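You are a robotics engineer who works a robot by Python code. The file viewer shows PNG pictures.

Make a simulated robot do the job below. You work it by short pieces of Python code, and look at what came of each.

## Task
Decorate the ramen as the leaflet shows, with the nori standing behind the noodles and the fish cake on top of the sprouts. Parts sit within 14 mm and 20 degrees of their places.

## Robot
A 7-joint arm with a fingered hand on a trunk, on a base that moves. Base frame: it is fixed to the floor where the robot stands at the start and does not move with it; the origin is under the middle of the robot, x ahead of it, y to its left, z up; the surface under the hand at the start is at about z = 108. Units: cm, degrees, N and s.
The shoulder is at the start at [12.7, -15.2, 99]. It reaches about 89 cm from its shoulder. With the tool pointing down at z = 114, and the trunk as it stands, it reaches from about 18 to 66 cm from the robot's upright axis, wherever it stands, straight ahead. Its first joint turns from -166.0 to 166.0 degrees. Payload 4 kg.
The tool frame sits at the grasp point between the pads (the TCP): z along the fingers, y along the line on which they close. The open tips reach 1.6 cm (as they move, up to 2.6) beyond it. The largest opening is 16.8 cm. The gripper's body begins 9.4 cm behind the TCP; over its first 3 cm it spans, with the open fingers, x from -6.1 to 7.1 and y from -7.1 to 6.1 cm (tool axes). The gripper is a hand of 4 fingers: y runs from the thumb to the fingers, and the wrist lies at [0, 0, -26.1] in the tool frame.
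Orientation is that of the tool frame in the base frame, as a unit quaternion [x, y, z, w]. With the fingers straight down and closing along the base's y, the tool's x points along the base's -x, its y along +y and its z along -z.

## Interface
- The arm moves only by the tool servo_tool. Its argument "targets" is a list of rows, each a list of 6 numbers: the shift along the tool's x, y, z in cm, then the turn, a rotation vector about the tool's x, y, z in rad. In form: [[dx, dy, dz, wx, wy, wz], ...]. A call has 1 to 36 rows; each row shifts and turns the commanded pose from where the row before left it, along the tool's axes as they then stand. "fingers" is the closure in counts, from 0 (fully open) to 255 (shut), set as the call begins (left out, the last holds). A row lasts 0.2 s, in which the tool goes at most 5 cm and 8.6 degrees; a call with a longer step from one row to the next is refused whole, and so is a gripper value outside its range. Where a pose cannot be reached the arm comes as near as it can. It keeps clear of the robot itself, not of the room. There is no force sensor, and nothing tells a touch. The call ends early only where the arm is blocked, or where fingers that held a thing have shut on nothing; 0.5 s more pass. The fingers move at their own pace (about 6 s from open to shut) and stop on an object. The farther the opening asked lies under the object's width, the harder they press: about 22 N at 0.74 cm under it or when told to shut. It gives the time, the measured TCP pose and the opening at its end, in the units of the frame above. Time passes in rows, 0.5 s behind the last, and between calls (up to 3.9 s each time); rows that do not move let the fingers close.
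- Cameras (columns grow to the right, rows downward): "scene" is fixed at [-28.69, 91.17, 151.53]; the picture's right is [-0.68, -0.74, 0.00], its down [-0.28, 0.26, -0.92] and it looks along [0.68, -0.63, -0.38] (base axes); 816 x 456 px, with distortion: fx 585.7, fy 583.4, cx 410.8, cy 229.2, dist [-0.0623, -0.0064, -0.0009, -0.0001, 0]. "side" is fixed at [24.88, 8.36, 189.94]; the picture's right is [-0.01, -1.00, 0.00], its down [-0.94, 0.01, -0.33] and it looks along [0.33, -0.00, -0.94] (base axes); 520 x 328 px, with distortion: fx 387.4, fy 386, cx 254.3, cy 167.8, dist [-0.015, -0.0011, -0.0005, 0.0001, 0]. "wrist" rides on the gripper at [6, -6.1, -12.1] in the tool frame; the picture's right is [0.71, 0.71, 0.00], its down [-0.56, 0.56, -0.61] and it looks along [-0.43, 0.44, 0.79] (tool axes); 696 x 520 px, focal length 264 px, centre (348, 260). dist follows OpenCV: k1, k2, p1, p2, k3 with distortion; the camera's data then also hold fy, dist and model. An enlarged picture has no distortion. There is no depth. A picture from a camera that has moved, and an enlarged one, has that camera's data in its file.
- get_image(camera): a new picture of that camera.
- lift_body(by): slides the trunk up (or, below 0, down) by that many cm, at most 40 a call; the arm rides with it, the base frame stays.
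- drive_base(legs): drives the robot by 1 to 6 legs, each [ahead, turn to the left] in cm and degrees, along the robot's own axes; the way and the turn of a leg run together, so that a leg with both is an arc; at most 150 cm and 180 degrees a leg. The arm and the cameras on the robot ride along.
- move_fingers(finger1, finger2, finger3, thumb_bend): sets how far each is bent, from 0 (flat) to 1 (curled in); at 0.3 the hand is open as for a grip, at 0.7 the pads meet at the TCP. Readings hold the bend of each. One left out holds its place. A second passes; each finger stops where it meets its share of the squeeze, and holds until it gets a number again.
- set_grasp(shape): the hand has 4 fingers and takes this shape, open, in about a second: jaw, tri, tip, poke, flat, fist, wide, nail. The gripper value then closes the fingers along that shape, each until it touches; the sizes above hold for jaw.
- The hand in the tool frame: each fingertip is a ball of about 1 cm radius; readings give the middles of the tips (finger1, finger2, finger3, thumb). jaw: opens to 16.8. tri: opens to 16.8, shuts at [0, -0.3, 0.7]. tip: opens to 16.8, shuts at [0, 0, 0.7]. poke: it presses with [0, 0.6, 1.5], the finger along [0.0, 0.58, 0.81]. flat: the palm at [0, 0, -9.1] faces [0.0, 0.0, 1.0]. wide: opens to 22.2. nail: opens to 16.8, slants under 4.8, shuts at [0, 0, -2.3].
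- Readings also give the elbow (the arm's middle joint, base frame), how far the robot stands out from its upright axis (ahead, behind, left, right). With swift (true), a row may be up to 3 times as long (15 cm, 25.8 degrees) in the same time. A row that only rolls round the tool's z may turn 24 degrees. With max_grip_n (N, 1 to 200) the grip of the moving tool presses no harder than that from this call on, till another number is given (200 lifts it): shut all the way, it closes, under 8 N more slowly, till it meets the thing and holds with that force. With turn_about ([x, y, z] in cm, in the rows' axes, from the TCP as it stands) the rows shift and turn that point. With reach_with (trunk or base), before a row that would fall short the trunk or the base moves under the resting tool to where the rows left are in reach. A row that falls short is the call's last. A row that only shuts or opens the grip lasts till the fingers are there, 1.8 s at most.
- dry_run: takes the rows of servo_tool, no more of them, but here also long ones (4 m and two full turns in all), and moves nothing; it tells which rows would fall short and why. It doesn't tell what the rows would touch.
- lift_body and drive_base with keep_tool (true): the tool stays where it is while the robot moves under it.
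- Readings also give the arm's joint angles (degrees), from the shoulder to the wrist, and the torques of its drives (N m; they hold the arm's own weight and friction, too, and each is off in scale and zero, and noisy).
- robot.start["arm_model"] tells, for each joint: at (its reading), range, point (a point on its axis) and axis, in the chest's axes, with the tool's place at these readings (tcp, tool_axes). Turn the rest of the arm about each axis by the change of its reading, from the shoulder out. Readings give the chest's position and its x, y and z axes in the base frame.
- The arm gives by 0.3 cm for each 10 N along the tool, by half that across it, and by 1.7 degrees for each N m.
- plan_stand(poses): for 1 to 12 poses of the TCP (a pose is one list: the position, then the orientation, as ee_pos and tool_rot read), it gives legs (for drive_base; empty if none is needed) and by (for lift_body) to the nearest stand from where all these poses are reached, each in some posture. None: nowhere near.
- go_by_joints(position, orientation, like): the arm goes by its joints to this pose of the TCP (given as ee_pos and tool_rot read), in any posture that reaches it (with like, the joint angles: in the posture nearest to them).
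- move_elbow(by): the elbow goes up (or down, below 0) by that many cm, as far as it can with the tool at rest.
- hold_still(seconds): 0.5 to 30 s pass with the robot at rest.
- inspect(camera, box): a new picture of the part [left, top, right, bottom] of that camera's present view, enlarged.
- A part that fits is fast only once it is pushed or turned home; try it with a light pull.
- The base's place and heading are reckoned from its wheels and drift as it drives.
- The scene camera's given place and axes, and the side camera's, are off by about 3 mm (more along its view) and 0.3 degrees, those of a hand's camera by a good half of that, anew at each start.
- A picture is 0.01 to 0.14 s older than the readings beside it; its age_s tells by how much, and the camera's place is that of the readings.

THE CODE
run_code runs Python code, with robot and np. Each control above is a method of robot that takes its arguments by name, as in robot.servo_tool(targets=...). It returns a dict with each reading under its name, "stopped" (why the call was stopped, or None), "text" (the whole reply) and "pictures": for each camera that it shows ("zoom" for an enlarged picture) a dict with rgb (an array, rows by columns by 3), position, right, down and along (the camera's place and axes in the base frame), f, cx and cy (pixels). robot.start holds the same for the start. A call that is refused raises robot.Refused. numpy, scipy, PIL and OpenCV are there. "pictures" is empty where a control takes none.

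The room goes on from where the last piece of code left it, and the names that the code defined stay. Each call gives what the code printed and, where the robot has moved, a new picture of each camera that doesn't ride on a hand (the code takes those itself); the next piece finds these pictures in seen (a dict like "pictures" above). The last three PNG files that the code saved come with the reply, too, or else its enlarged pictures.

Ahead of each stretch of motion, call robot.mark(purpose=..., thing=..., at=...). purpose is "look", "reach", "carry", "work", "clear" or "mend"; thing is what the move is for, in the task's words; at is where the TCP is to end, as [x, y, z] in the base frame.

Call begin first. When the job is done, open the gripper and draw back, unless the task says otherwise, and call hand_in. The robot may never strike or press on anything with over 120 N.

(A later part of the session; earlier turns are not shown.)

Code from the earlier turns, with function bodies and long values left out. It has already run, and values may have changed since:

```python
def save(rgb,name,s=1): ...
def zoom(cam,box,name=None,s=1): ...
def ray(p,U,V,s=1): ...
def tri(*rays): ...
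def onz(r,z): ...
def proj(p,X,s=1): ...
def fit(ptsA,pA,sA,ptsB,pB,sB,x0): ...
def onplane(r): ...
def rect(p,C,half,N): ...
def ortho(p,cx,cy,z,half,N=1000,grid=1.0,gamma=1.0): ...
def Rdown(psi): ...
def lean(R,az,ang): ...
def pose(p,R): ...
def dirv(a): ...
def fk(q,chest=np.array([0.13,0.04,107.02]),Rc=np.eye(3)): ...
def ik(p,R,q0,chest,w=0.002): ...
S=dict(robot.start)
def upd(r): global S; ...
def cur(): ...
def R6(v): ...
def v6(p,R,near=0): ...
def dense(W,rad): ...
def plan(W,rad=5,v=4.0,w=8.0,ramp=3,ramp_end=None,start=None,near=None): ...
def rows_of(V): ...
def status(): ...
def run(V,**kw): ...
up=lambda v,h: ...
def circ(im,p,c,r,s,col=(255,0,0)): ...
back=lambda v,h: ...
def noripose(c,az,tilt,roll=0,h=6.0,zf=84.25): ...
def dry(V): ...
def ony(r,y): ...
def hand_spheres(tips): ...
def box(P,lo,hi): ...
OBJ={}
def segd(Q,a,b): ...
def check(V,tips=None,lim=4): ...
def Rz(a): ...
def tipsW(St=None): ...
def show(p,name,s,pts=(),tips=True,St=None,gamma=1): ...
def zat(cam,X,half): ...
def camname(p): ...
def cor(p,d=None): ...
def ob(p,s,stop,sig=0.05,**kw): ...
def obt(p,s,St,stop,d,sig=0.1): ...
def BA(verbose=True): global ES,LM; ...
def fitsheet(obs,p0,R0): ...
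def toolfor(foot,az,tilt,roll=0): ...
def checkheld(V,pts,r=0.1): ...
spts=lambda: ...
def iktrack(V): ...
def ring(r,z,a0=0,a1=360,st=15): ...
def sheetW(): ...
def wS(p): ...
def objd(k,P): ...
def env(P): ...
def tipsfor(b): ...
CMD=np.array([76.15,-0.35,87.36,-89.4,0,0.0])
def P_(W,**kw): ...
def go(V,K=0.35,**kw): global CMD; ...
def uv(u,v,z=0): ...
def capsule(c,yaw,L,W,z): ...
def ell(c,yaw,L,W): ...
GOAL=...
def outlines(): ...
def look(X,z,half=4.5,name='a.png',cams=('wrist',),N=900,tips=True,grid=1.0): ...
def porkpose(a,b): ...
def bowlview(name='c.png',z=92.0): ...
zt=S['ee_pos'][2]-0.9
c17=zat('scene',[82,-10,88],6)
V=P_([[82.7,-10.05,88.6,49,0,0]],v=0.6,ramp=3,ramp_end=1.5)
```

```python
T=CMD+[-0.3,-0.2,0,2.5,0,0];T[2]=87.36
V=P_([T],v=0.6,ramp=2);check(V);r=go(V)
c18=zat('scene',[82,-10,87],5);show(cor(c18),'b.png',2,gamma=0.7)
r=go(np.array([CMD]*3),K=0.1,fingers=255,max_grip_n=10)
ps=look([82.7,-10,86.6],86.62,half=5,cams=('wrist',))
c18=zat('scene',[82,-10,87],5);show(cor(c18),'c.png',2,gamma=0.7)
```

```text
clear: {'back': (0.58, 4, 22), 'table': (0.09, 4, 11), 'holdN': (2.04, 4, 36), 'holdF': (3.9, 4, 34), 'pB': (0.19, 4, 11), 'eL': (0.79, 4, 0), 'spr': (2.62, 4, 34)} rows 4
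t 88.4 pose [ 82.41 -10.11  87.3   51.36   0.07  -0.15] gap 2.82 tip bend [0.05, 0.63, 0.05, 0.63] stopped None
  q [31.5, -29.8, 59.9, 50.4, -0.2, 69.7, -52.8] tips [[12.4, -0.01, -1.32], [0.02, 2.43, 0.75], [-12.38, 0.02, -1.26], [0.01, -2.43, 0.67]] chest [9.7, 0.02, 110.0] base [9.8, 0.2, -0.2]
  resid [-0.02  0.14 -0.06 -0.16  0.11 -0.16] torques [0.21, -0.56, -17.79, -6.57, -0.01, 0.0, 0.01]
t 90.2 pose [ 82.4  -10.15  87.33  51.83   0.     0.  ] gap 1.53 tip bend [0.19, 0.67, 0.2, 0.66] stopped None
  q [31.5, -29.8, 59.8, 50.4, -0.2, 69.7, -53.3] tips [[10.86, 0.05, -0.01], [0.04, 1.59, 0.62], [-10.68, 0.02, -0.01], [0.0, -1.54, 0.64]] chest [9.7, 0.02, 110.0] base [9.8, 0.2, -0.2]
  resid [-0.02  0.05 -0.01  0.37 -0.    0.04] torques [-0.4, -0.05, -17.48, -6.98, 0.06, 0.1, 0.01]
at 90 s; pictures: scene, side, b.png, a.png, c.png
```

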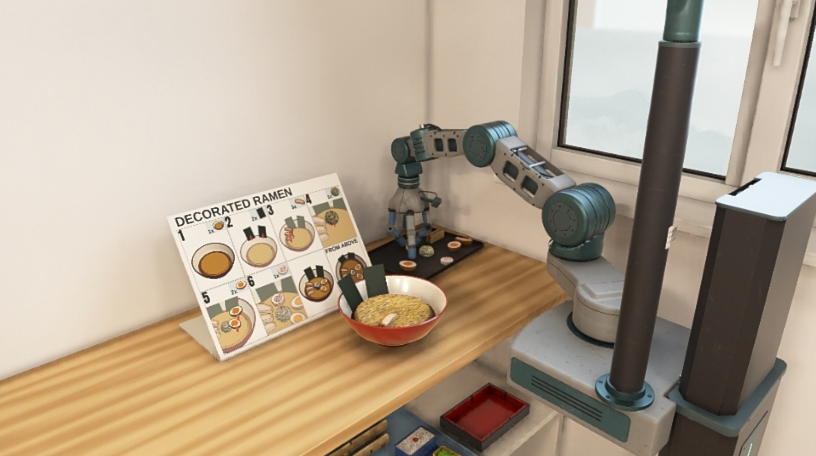

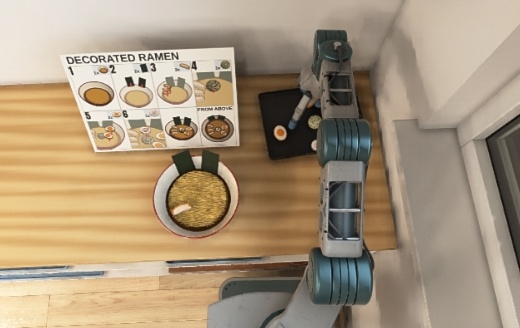

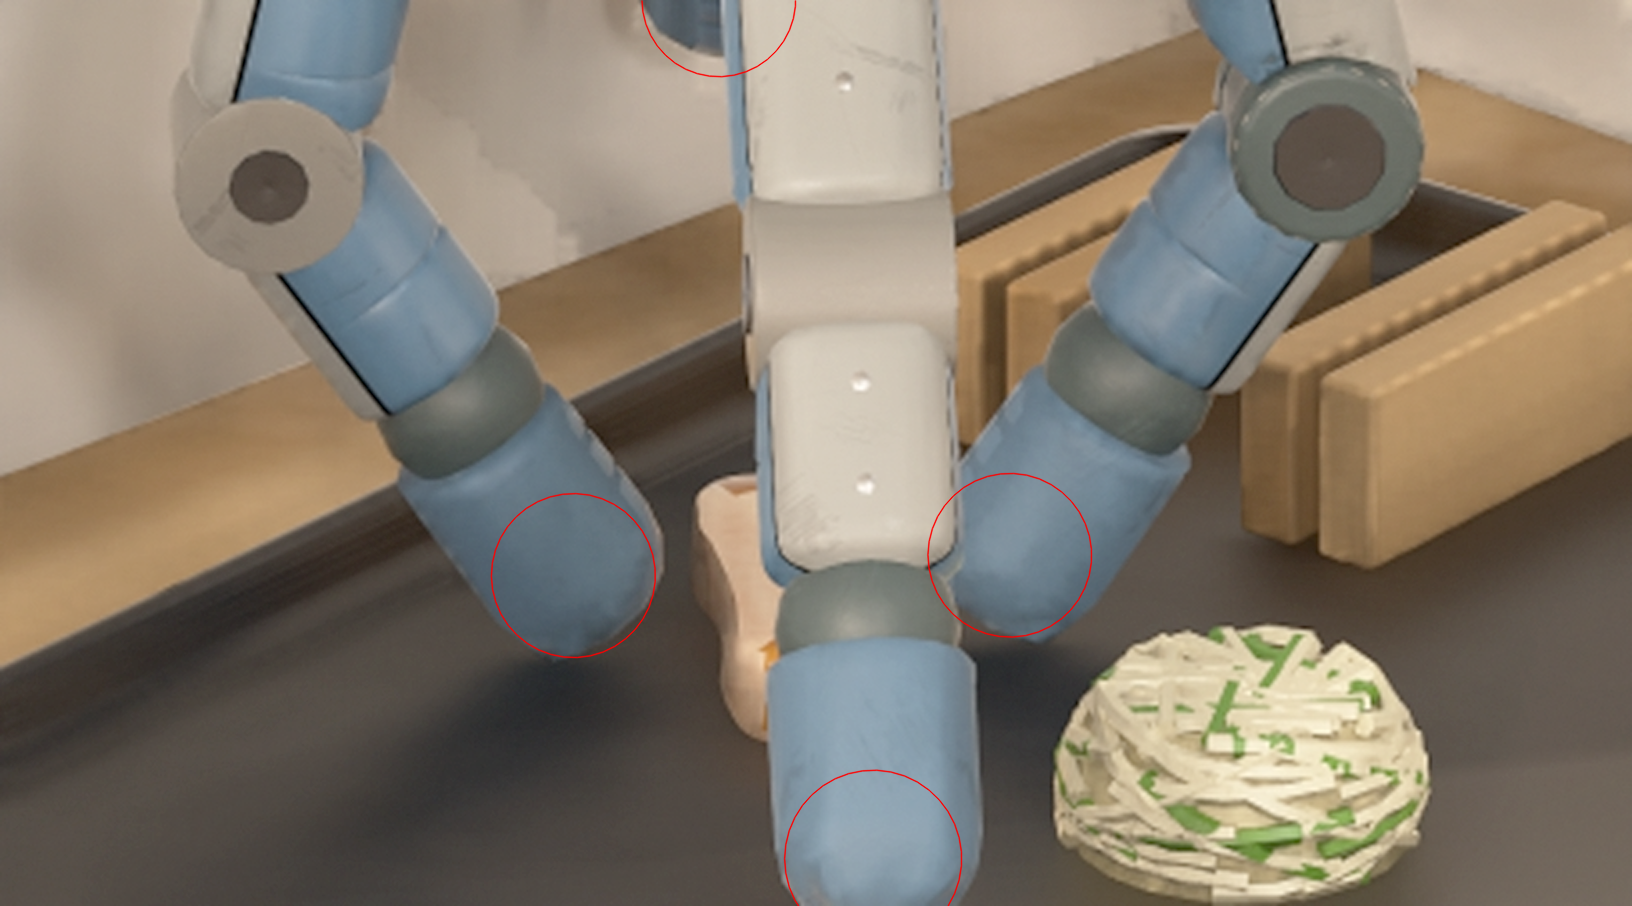

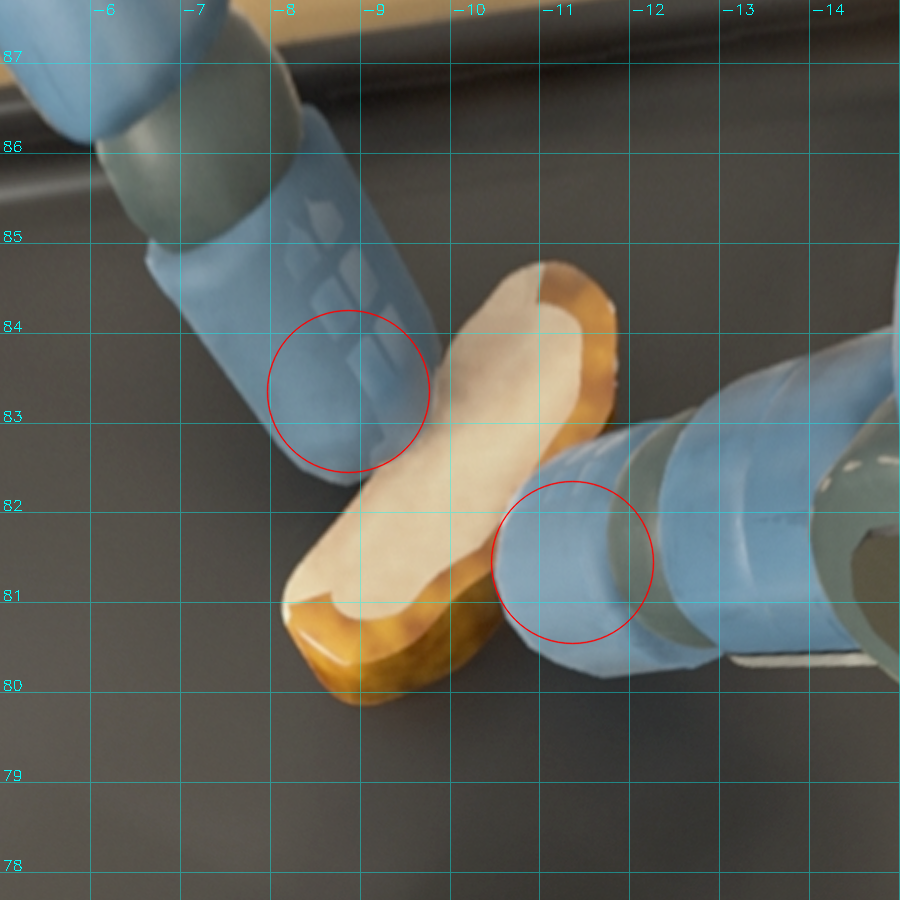

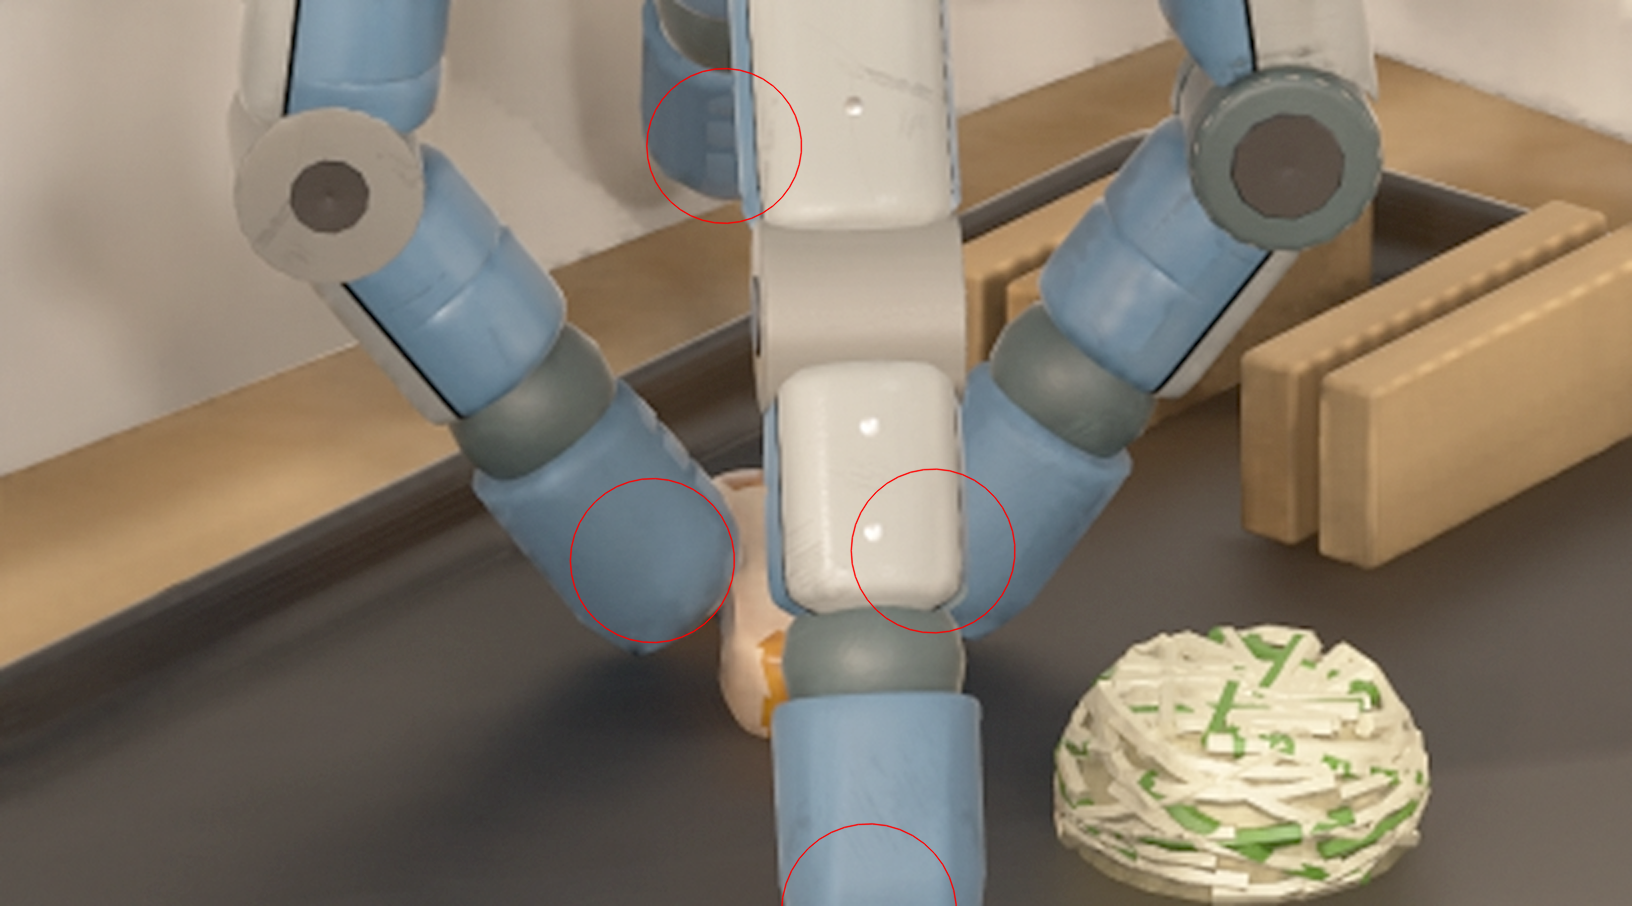

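```python
print(status())
print({k:v for k,v in S.items() if k not in ('pictures','text')})
print(CMD)
print(OBJ.keys())
```

```text
t 90.2 pose [ 82.4  -10.15  87.33  51.83   0.     0.  ] gap 1.53 tip bend [0.19, 0.67, 0.2, 0.66] stopped None
  q [31.5, -29.8, 59.8, 50.4, -0.2, 69.7, -53.3] tips [[10.86, 0.05, -0.01], [0.04, 1.59, 0.62], [-10.68, 0.02, -0.01], [0.0, -1.54, 0.64]] chest [9.7, 0.02, 110.0] base [9.8, 0.2, -0.2]
None
{'stopped': None, 'time_s': 90.2, 'ee_pos': [82.4, -10.15, 87.33], 'tool_rot': [0.327, 0.945, 0.0, 0.0], 'finger_gap': 1.53, 'shape': 'tip', 'bend': [0.19, 0.67, 0.2, 0.66], 'fingertips': [[10.86, 0.05, -0.01], [0.04, 1.59, 0.62], [-10.68, 0.02, -0.01], [0.0, -1.54, 0.64]], 'joint angles': [31.5, -29.8, 59.8, 50.4, -0.2, 69.7, -53.3], 'joint torques': [-0.4, -0.05, -17.48, -6.98, 0.06, 0.1, 0.01], 'elbow': [54.23, -9.61, 120.1], 'trunk travel left (down, up)': [-58.3, 0.7], 'robot x, y, heading': [9.8, 0.2, -0.2], 'stands out': [82.7, 25.5, 26.7, 26.7], 'chest position': [9.7, 0.02, 110.0], 'chest axes': [[1.0, 0.0003, -0.0001], [-0.0003, 1.0, 0.0], [0.0001, 0.0, 1.0]], 'arm_model': {'at': [66.21, -40.76, -6.74, 96.51, -14.44, 90.22, -101.02], 'range': [[-164.0, 164.0], [-135.0, 135.0], [-84.0, 118.0], [2.0, 147.0], [-84.0, 84.0], [-115.0, 115.0], [-172.0, 172.0]], 'point': [[6.0, 0.0, -15.97], [12.7, -15.18, -7.97], [12.7, -15.18, 0.01], [13.14, -15.39, 26.48], [32.23, -24.48, 30.15], [39.58, -25.91, 30.18], [39.58, -25.92, 23.18]], 'axis': [[0.0, 0.0, -1.0], [0.0, 0.0, -1.0], [0.4298, 0.9029, 0.0], [0.4298, 0.9029, 0.0], [0.0035, -0.0017, -1.0], [0.191, 0.9816, -0.001], [-0.0003, -0.001, -1.0]], 'slides': [False, False, False, False, False, False, False], 'tcp': [39.57, -25.94, 4.1], 'tool_axes': [[-1.0, -0.0001, 0.0003], [-0.0001, 1.0, -0.001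], [-0.0003, -0.001, -1.0]]}, "joints allow a turn about the tool's z of": [230.0, -120.0], 'taken': ''}
[ 82.42 -10.19  87.34  51.49   0.    -0.04]
dict_keys(['holdN', 'holdF', 'pB', 'pC', 'eL', 'eR', 'spr', 'fish', 'nL', 'nR', 'p3'])
at 90 s; pictures: none, as the robot has not moved
```

```python
print(GOAL)
for k,v in OBJ.items(): print(k,np.round(v[0],2),np.round(v[2],2))
ps=look([82.4,-10.2,86.6],86.6,half=5,cams=('wrist','side'),name='a.png',N=800)
p=robot.get_image(camera='wrist')['pictures']['wrist'];show(cor(wS(p)),'b.png',2)
bowlview('c.png',92.0)
```

```text
{'p1': (-4.52, 3.37, -20.5), 'p2': (-4.95, 0.27, -0.6), 'p3': (-4.73, -2.88, 21.2), 'e1': (4.9, 1.62, 20), 'e2': (3.88, -3.58, -42), 'spr': (0.2, 0, 0)}
holdN [ 81.09 -19.26  86.62] [0.96 3.   1.1 ]
holdF [ 85.59 -18.63  86.62] [0.96 3.   1.1 ]
pB [ 82.72 -10.08  86.1 ] [0.95 2.55 0.55]
pC [ 73.68 -23.22  86.1 ] [0.95 2.55 0.55]
eL [71.52  0.13 86.42] [1.78 2.38 0.9 ]
eR [ 71.84 -17.4   86.47] [1.8  2.35 0.95]
spr [ 75.44 -10.25  86.52] [2 2 1]
fish [ 67.84 -10.4   86.02] [1.65 1.65 0.5 ]
nL [60.45 26.49 93.05] [0.08 2.4  3.6 ]
nR [60.51 19.58 93.08] [0.08 2.4  3.6 ]
p3 [48.35 26.75 91.45] [0.95 2.55 0.55]
at 90 s; pictures: a.png, b.png, c.png
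```

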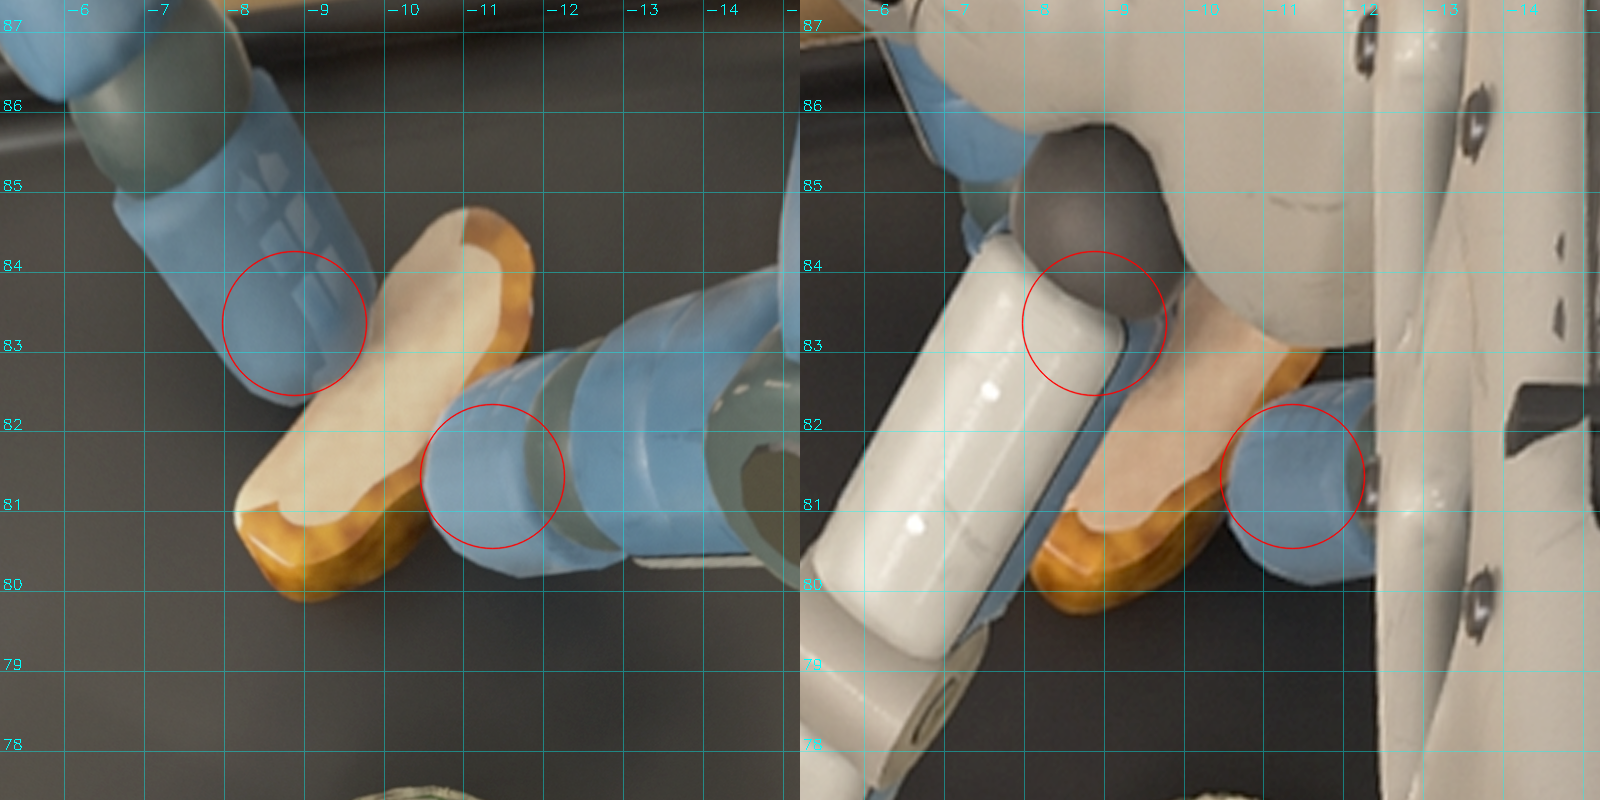

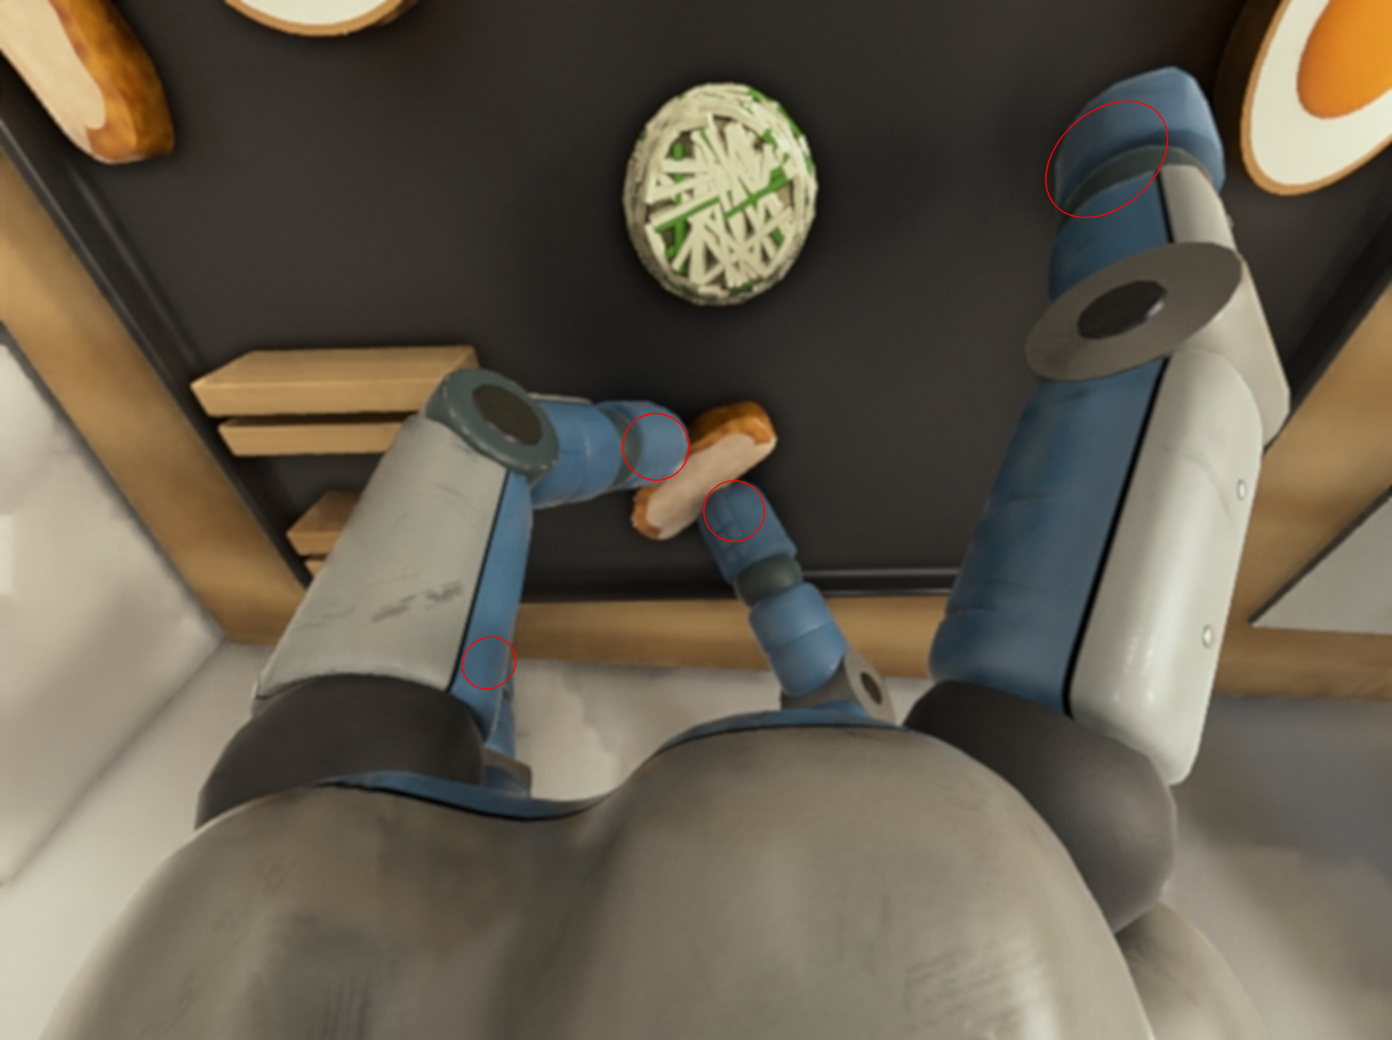

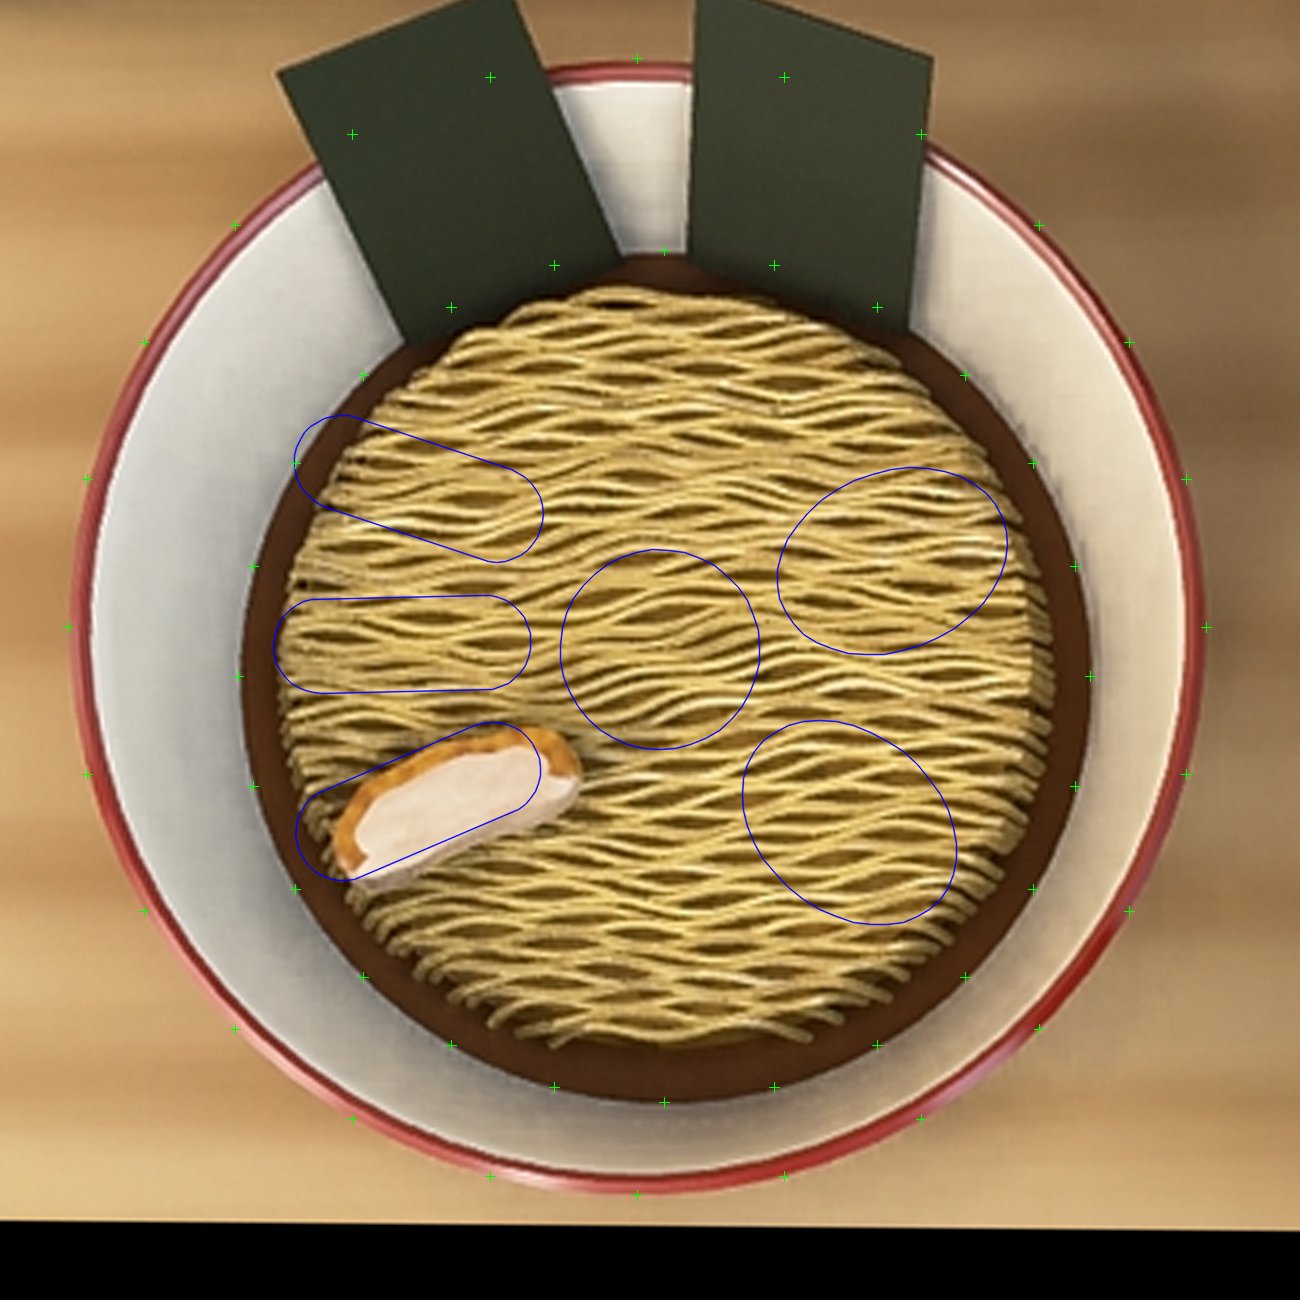

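```python
OBJ.pop('pB',None)
g=uv(*GOAL['p1'][:2]);print(g)
vP1=np.array([g[0],g[1],92.8,158.3,0,0])
V=P_([up(CMD,3.0)],v=1.2,ramp=2);print(len(V)-1);check(V)
st=V[-1]
V2=plan([np.array([76,-6,95,70,0,0]),np.array([62,4,100,110,0,0]),np.array([53,20,100,150,0,0]),up(vP1,6),up(vP1,1.8)],start=st,w=8.3,rad=5)
check(V2);check(vP1);check(vP1,tips=tipsfor([0,0.62,0,0.62]))
iktrack(np.vstack([V,V2[1:]]))
print(dry(np.vstack([V,V2[1:],vP1])))
```

```text
[54.34 27.42  0.  ]
5
clear: {'back': (1.89, 5, 22), 'table': (0.18, 0, 33), 'holdN': (2.41, 0, 38), 'holdF': (3.22, 0, 23), 'eL': (1.46, 0, 0), 'spr': (2.7, 0, 35)} rows 5
clear: {'back': (1.89, 0, 22), 'table': (3.18, 0, 33), 'leaflet': (3.75, 9, 22), 'bowl': (3.22, 18, 35), 'noodles': (2.09, 18, 33), 'eL': (2.92, 0, 0), 'spr': (3.22, 2, 33), 'nL': (2.13, 18, 38), 'nR': (2.91, 12, 22), 'p3': (3.2, 18, 11)} rows 18
clear: {'bowl': (2.0, 0, 38), 'noodles': (0.29, 0, 33), 'nL': (1.29, 0, 38), 'nR': (3.57, 0, 38), 'p3': (2.13, 0, 13)} rows 0
clear: {'bowl': (1.79, 0, 33), 'noodles': (0.23, 0, 11), 'nL': (0.93, 0, 38), 'nR': (3.13, 0, 38), 'p3': (1.66, 0, 12)} rows 0
[ 31. -30.  60.  50.  -0.  70. -53.] 0.0
[ 31. -29.  58.  49.  -0.  73. -53.] 0.0
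[ 35. -36.  51.  57.  -0.  72. -57.] 0.0
[ 44. -55.  34.  78.  -0.  68. -70.] 0.0
[ 49. -71.  21.  93.  -0.  67. -82.] 0.0
[ 45. -82.  16.  98.  -0.  66. -91.] 0.0
[ 36. -87.  18.  95.  -0.  67. -99.] 0.0
[  28.  -84.   28.   89.   -0.   62. -103.] 0.0
[  29.  -84.   29.   90.   -0.   61. -103.] 0.0
every row is in reach
at 90 s; pictures: scene, side
```

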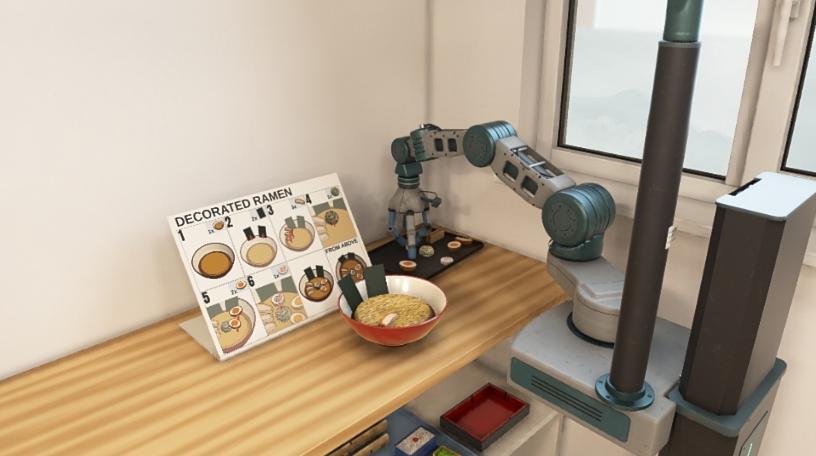

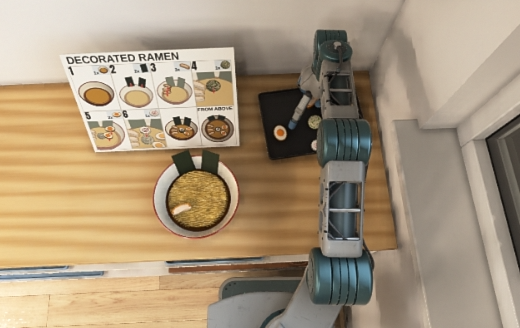

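```python
robot.mark(purpose='carry',thing='pork slice',at=[float(x) for x in vP1[:3]])
go(V)
X=np.array(S['ee_pos'])-[0,0,0.75]
ps=look(X,X[2],half=5,cams=('wrist','side'),name='a.png',N=800)
p=robot.get_image(camera='wrist')['pictures']['wrist'];show(cor(wS(p)),'b.png',2)
```

```text
t 91.6 pose [ 82.59 -10.19  90.42  51.83  -0.15  -0.07] gap 1.53 tip bend [0.27, 0.67, 0.27, 0.66] stopped None
  q [30.6, -28.5, 57.3, 49.2, -0.2, 73.5, -53.5] tips [[9.72, 0.03, 0.51], [0.04, 1.59, 0.62], [-9.87, -0.09, 0.48], [0.0, -1.54, 0.64]] chest [9.7, 0.02, 110.0] base [9.8, 0.2, -0.2]
  resid [ 0.17  0.    0.08  0.33 -0.15 -0.03] torques [0.16, -0.07, -17.28, -6.74, 0.13, 0.18, -0.03]
at 92 s; pictures: scene, side, a.png, b.png
```

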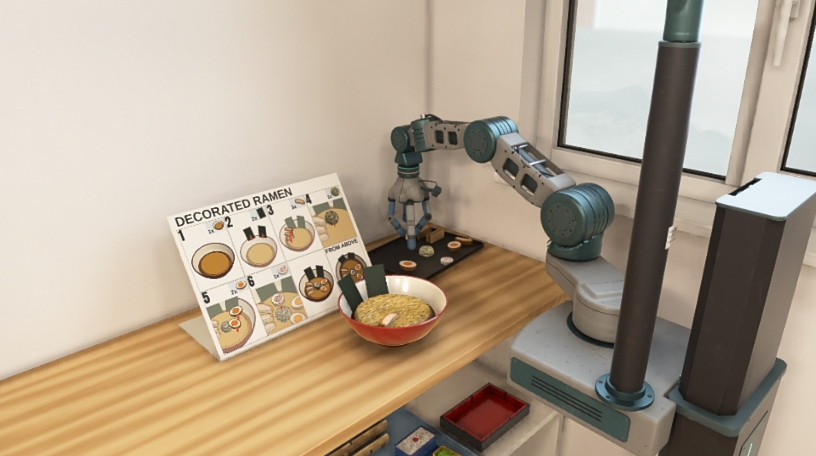

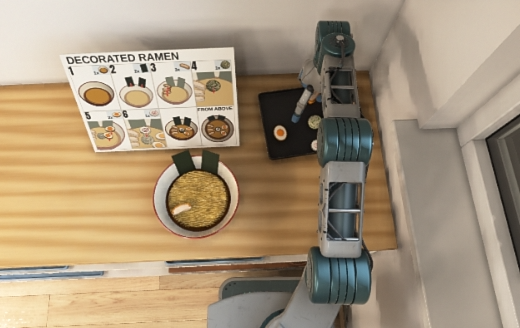

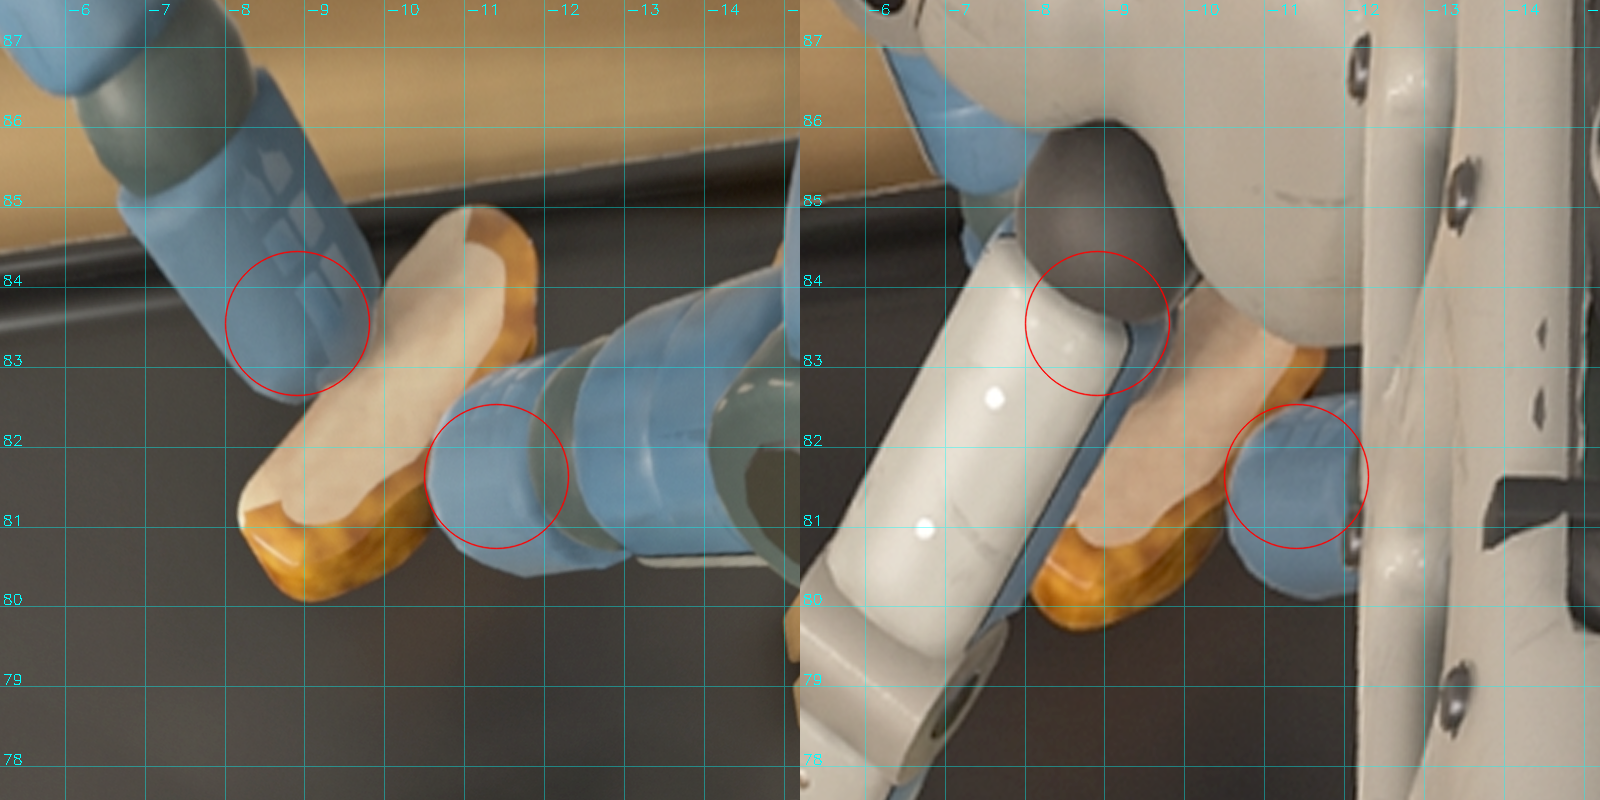

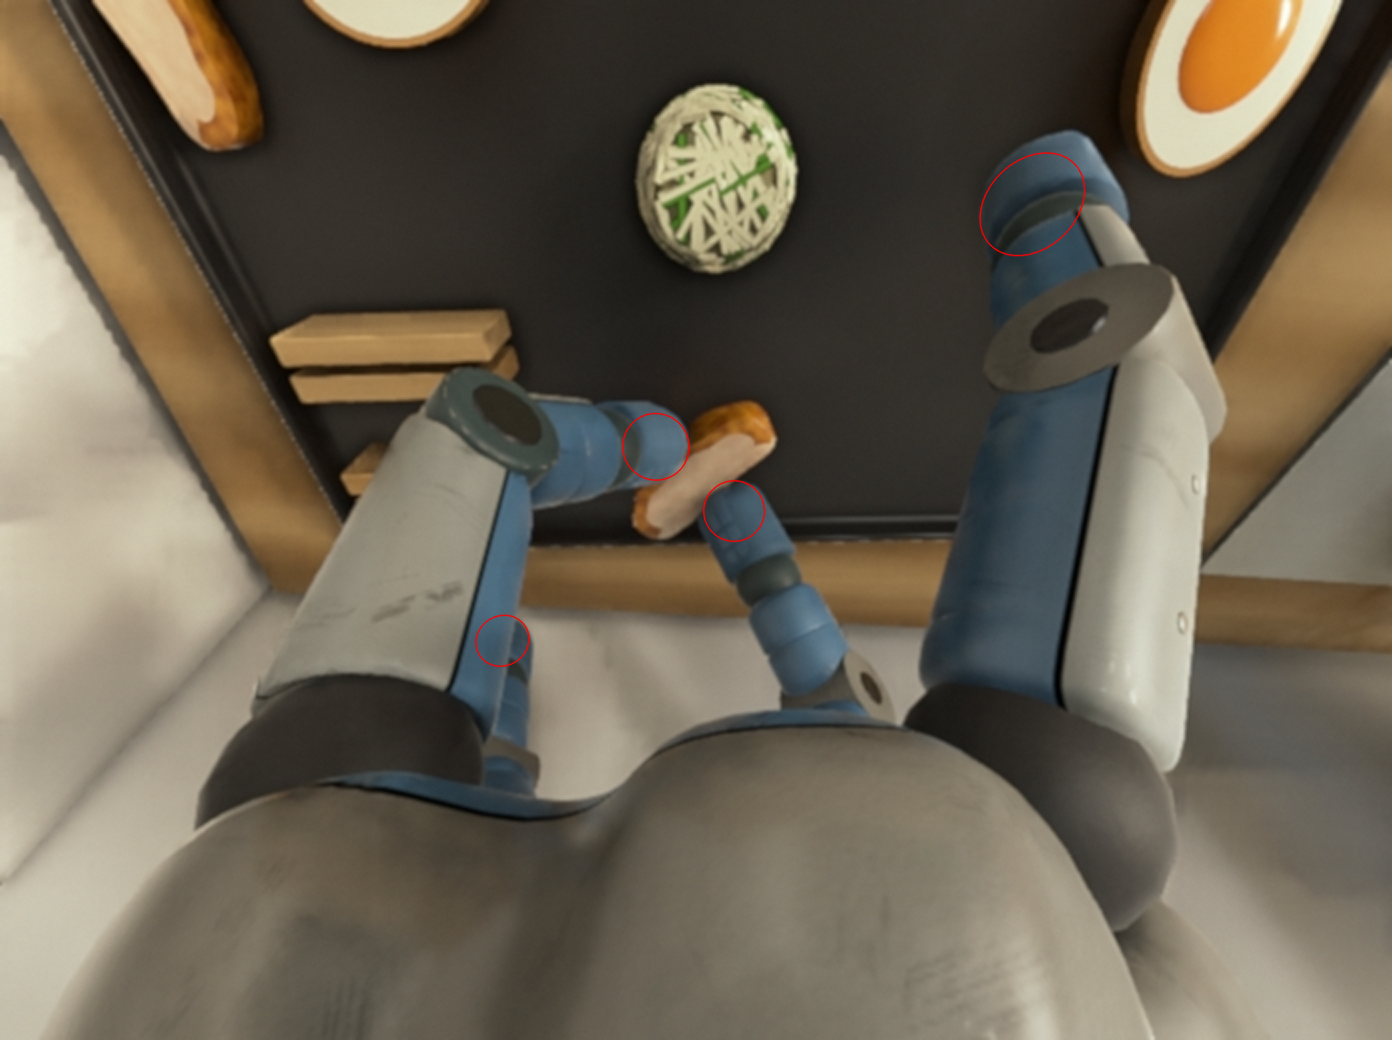

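```python
upd(robot.move_fingers(finger1=0,finger2=0.69,finger3=0.15,thumb_bend=0.682));status()
X=np.array(S['ee_pos'])-[0,0,0.75]
ps=look(X,X[2],half=5,cams=('wrist','side'),name='a.png',N=800)
```

```text
t 92.9 pose [ 82.57 -10.21  90.4   51.83   0.     0.  ] gap 10.43 fingers bend [0.1, 0.67, 0.16, 0.68] stopped None
  q [30.6, -28.5, 57.3, 49.2, -0.2, 73.5, -53.5] tips [[11.81, -0.02, -0.73], [-0.07, 1.6, 0.77], [-11.22, 0.04, -0.39], [-0.04, -1.32, 0.62]] chest [9.7, 0.02, 110.0] base [9.8, 0.2, -0.2]
at 93 s; pictures: scene, side, a.png
```

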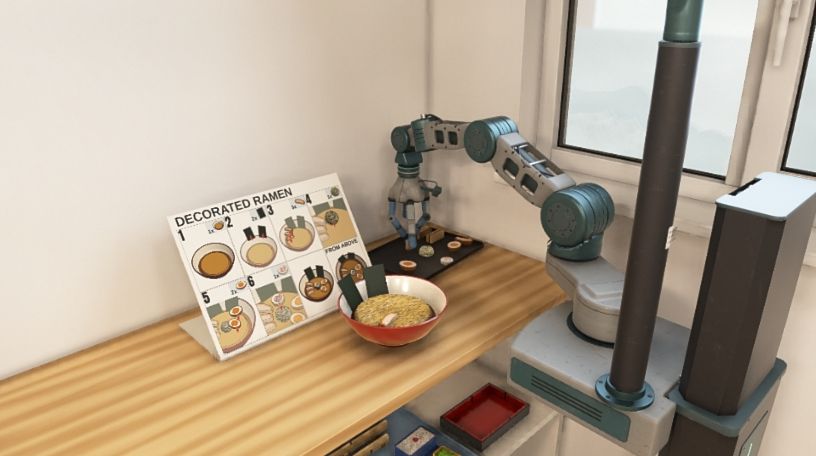

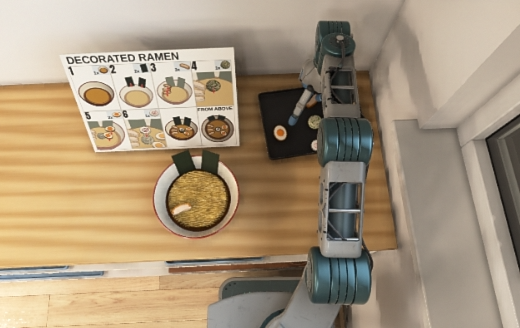

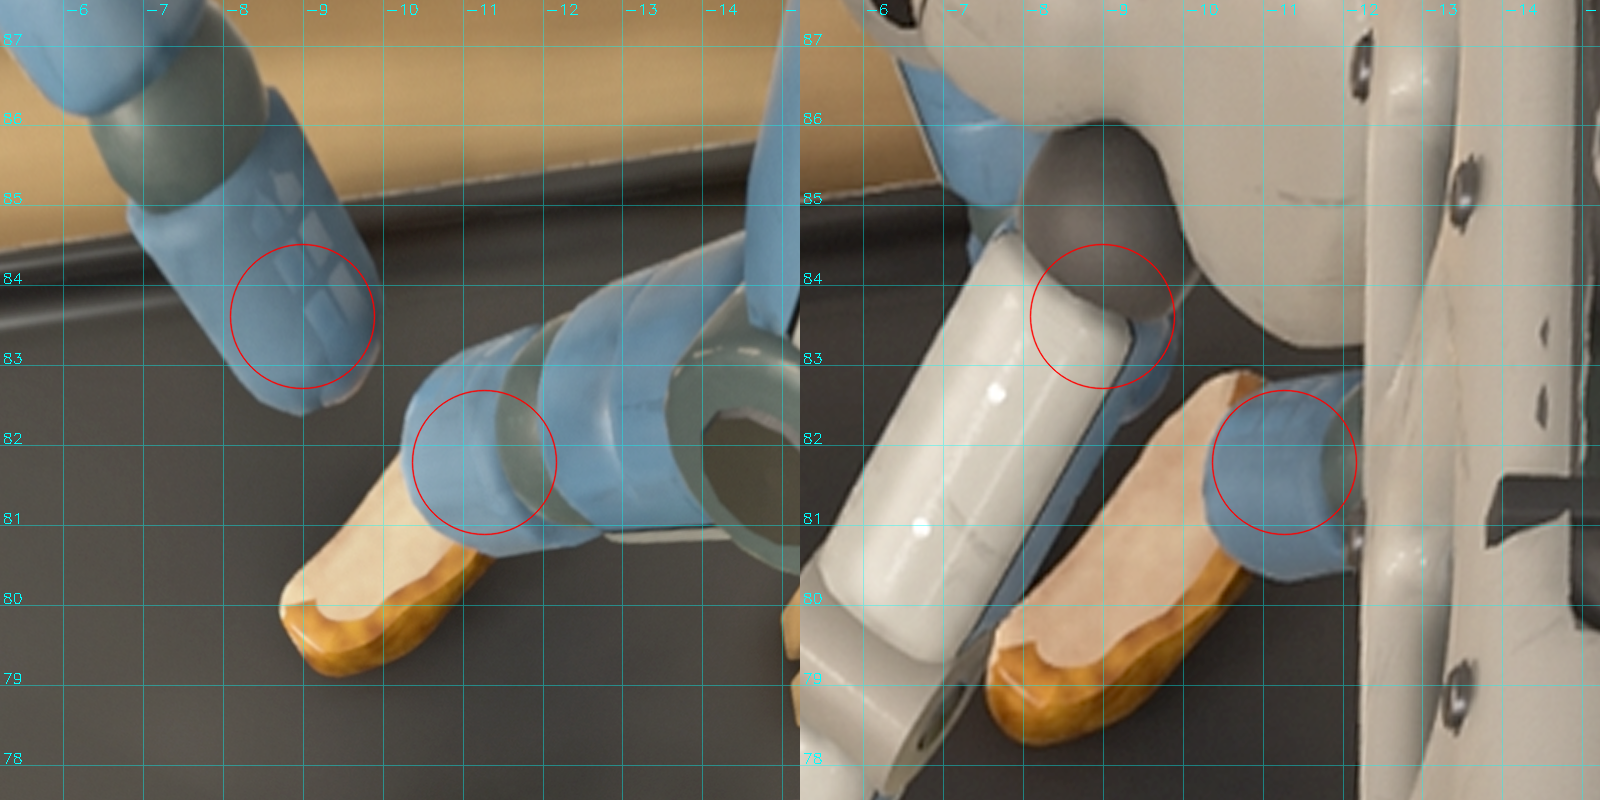

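```python
ps=look([82.4,-10.2,86.65],86.65,half=5,cams=('wrist','side'),name='a.png',N=850,tips=False)
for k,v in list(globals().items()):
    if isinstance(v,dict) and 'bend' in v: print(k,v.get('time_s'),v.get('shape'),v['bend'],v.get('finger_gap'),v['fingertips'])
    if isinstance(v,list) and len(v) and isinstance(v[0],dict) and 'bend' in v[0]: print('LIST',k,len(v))
p=robot.get_image(camera='wrist');print(p['text'][:1500]);show(cor(wS(p['pictures']['wrist'])),'b.png',2)
```

```text
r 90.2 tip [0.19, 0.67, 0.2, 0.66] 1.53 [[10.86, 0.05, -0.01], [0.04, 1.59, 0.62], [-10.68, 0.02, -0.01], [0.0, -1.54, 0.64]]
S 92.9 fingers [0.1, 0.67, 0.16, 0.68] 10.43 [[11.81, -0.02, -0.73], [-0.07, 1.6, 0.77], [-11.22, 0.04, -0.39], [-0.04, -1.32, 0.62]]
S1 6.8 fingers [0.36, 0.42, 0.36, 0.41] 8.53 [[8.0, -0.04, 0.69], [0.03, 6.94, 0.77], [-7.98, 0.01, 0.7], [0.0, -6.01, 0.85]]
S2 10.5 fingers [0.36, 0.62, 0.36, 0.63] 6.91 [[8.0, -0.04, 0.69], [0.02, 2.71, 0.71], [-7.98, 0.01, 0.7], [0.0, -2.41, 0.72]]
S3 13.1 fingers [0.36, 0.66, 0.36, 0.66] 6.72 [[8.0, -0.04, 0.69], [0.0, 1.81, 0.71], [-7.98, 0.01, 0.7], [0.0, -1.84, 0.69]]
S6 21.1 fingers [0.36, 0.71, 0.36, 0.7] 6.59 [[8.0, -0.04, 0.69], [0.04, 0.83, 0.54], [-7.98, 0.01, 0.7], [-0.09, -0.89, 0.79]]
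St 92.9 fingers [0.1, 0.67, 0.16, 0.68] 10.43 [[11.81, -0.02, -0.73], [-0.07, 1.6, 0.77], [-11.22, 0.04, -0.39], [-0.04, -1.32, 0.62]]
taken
at 93 s; pictures: a.png, b.png
```

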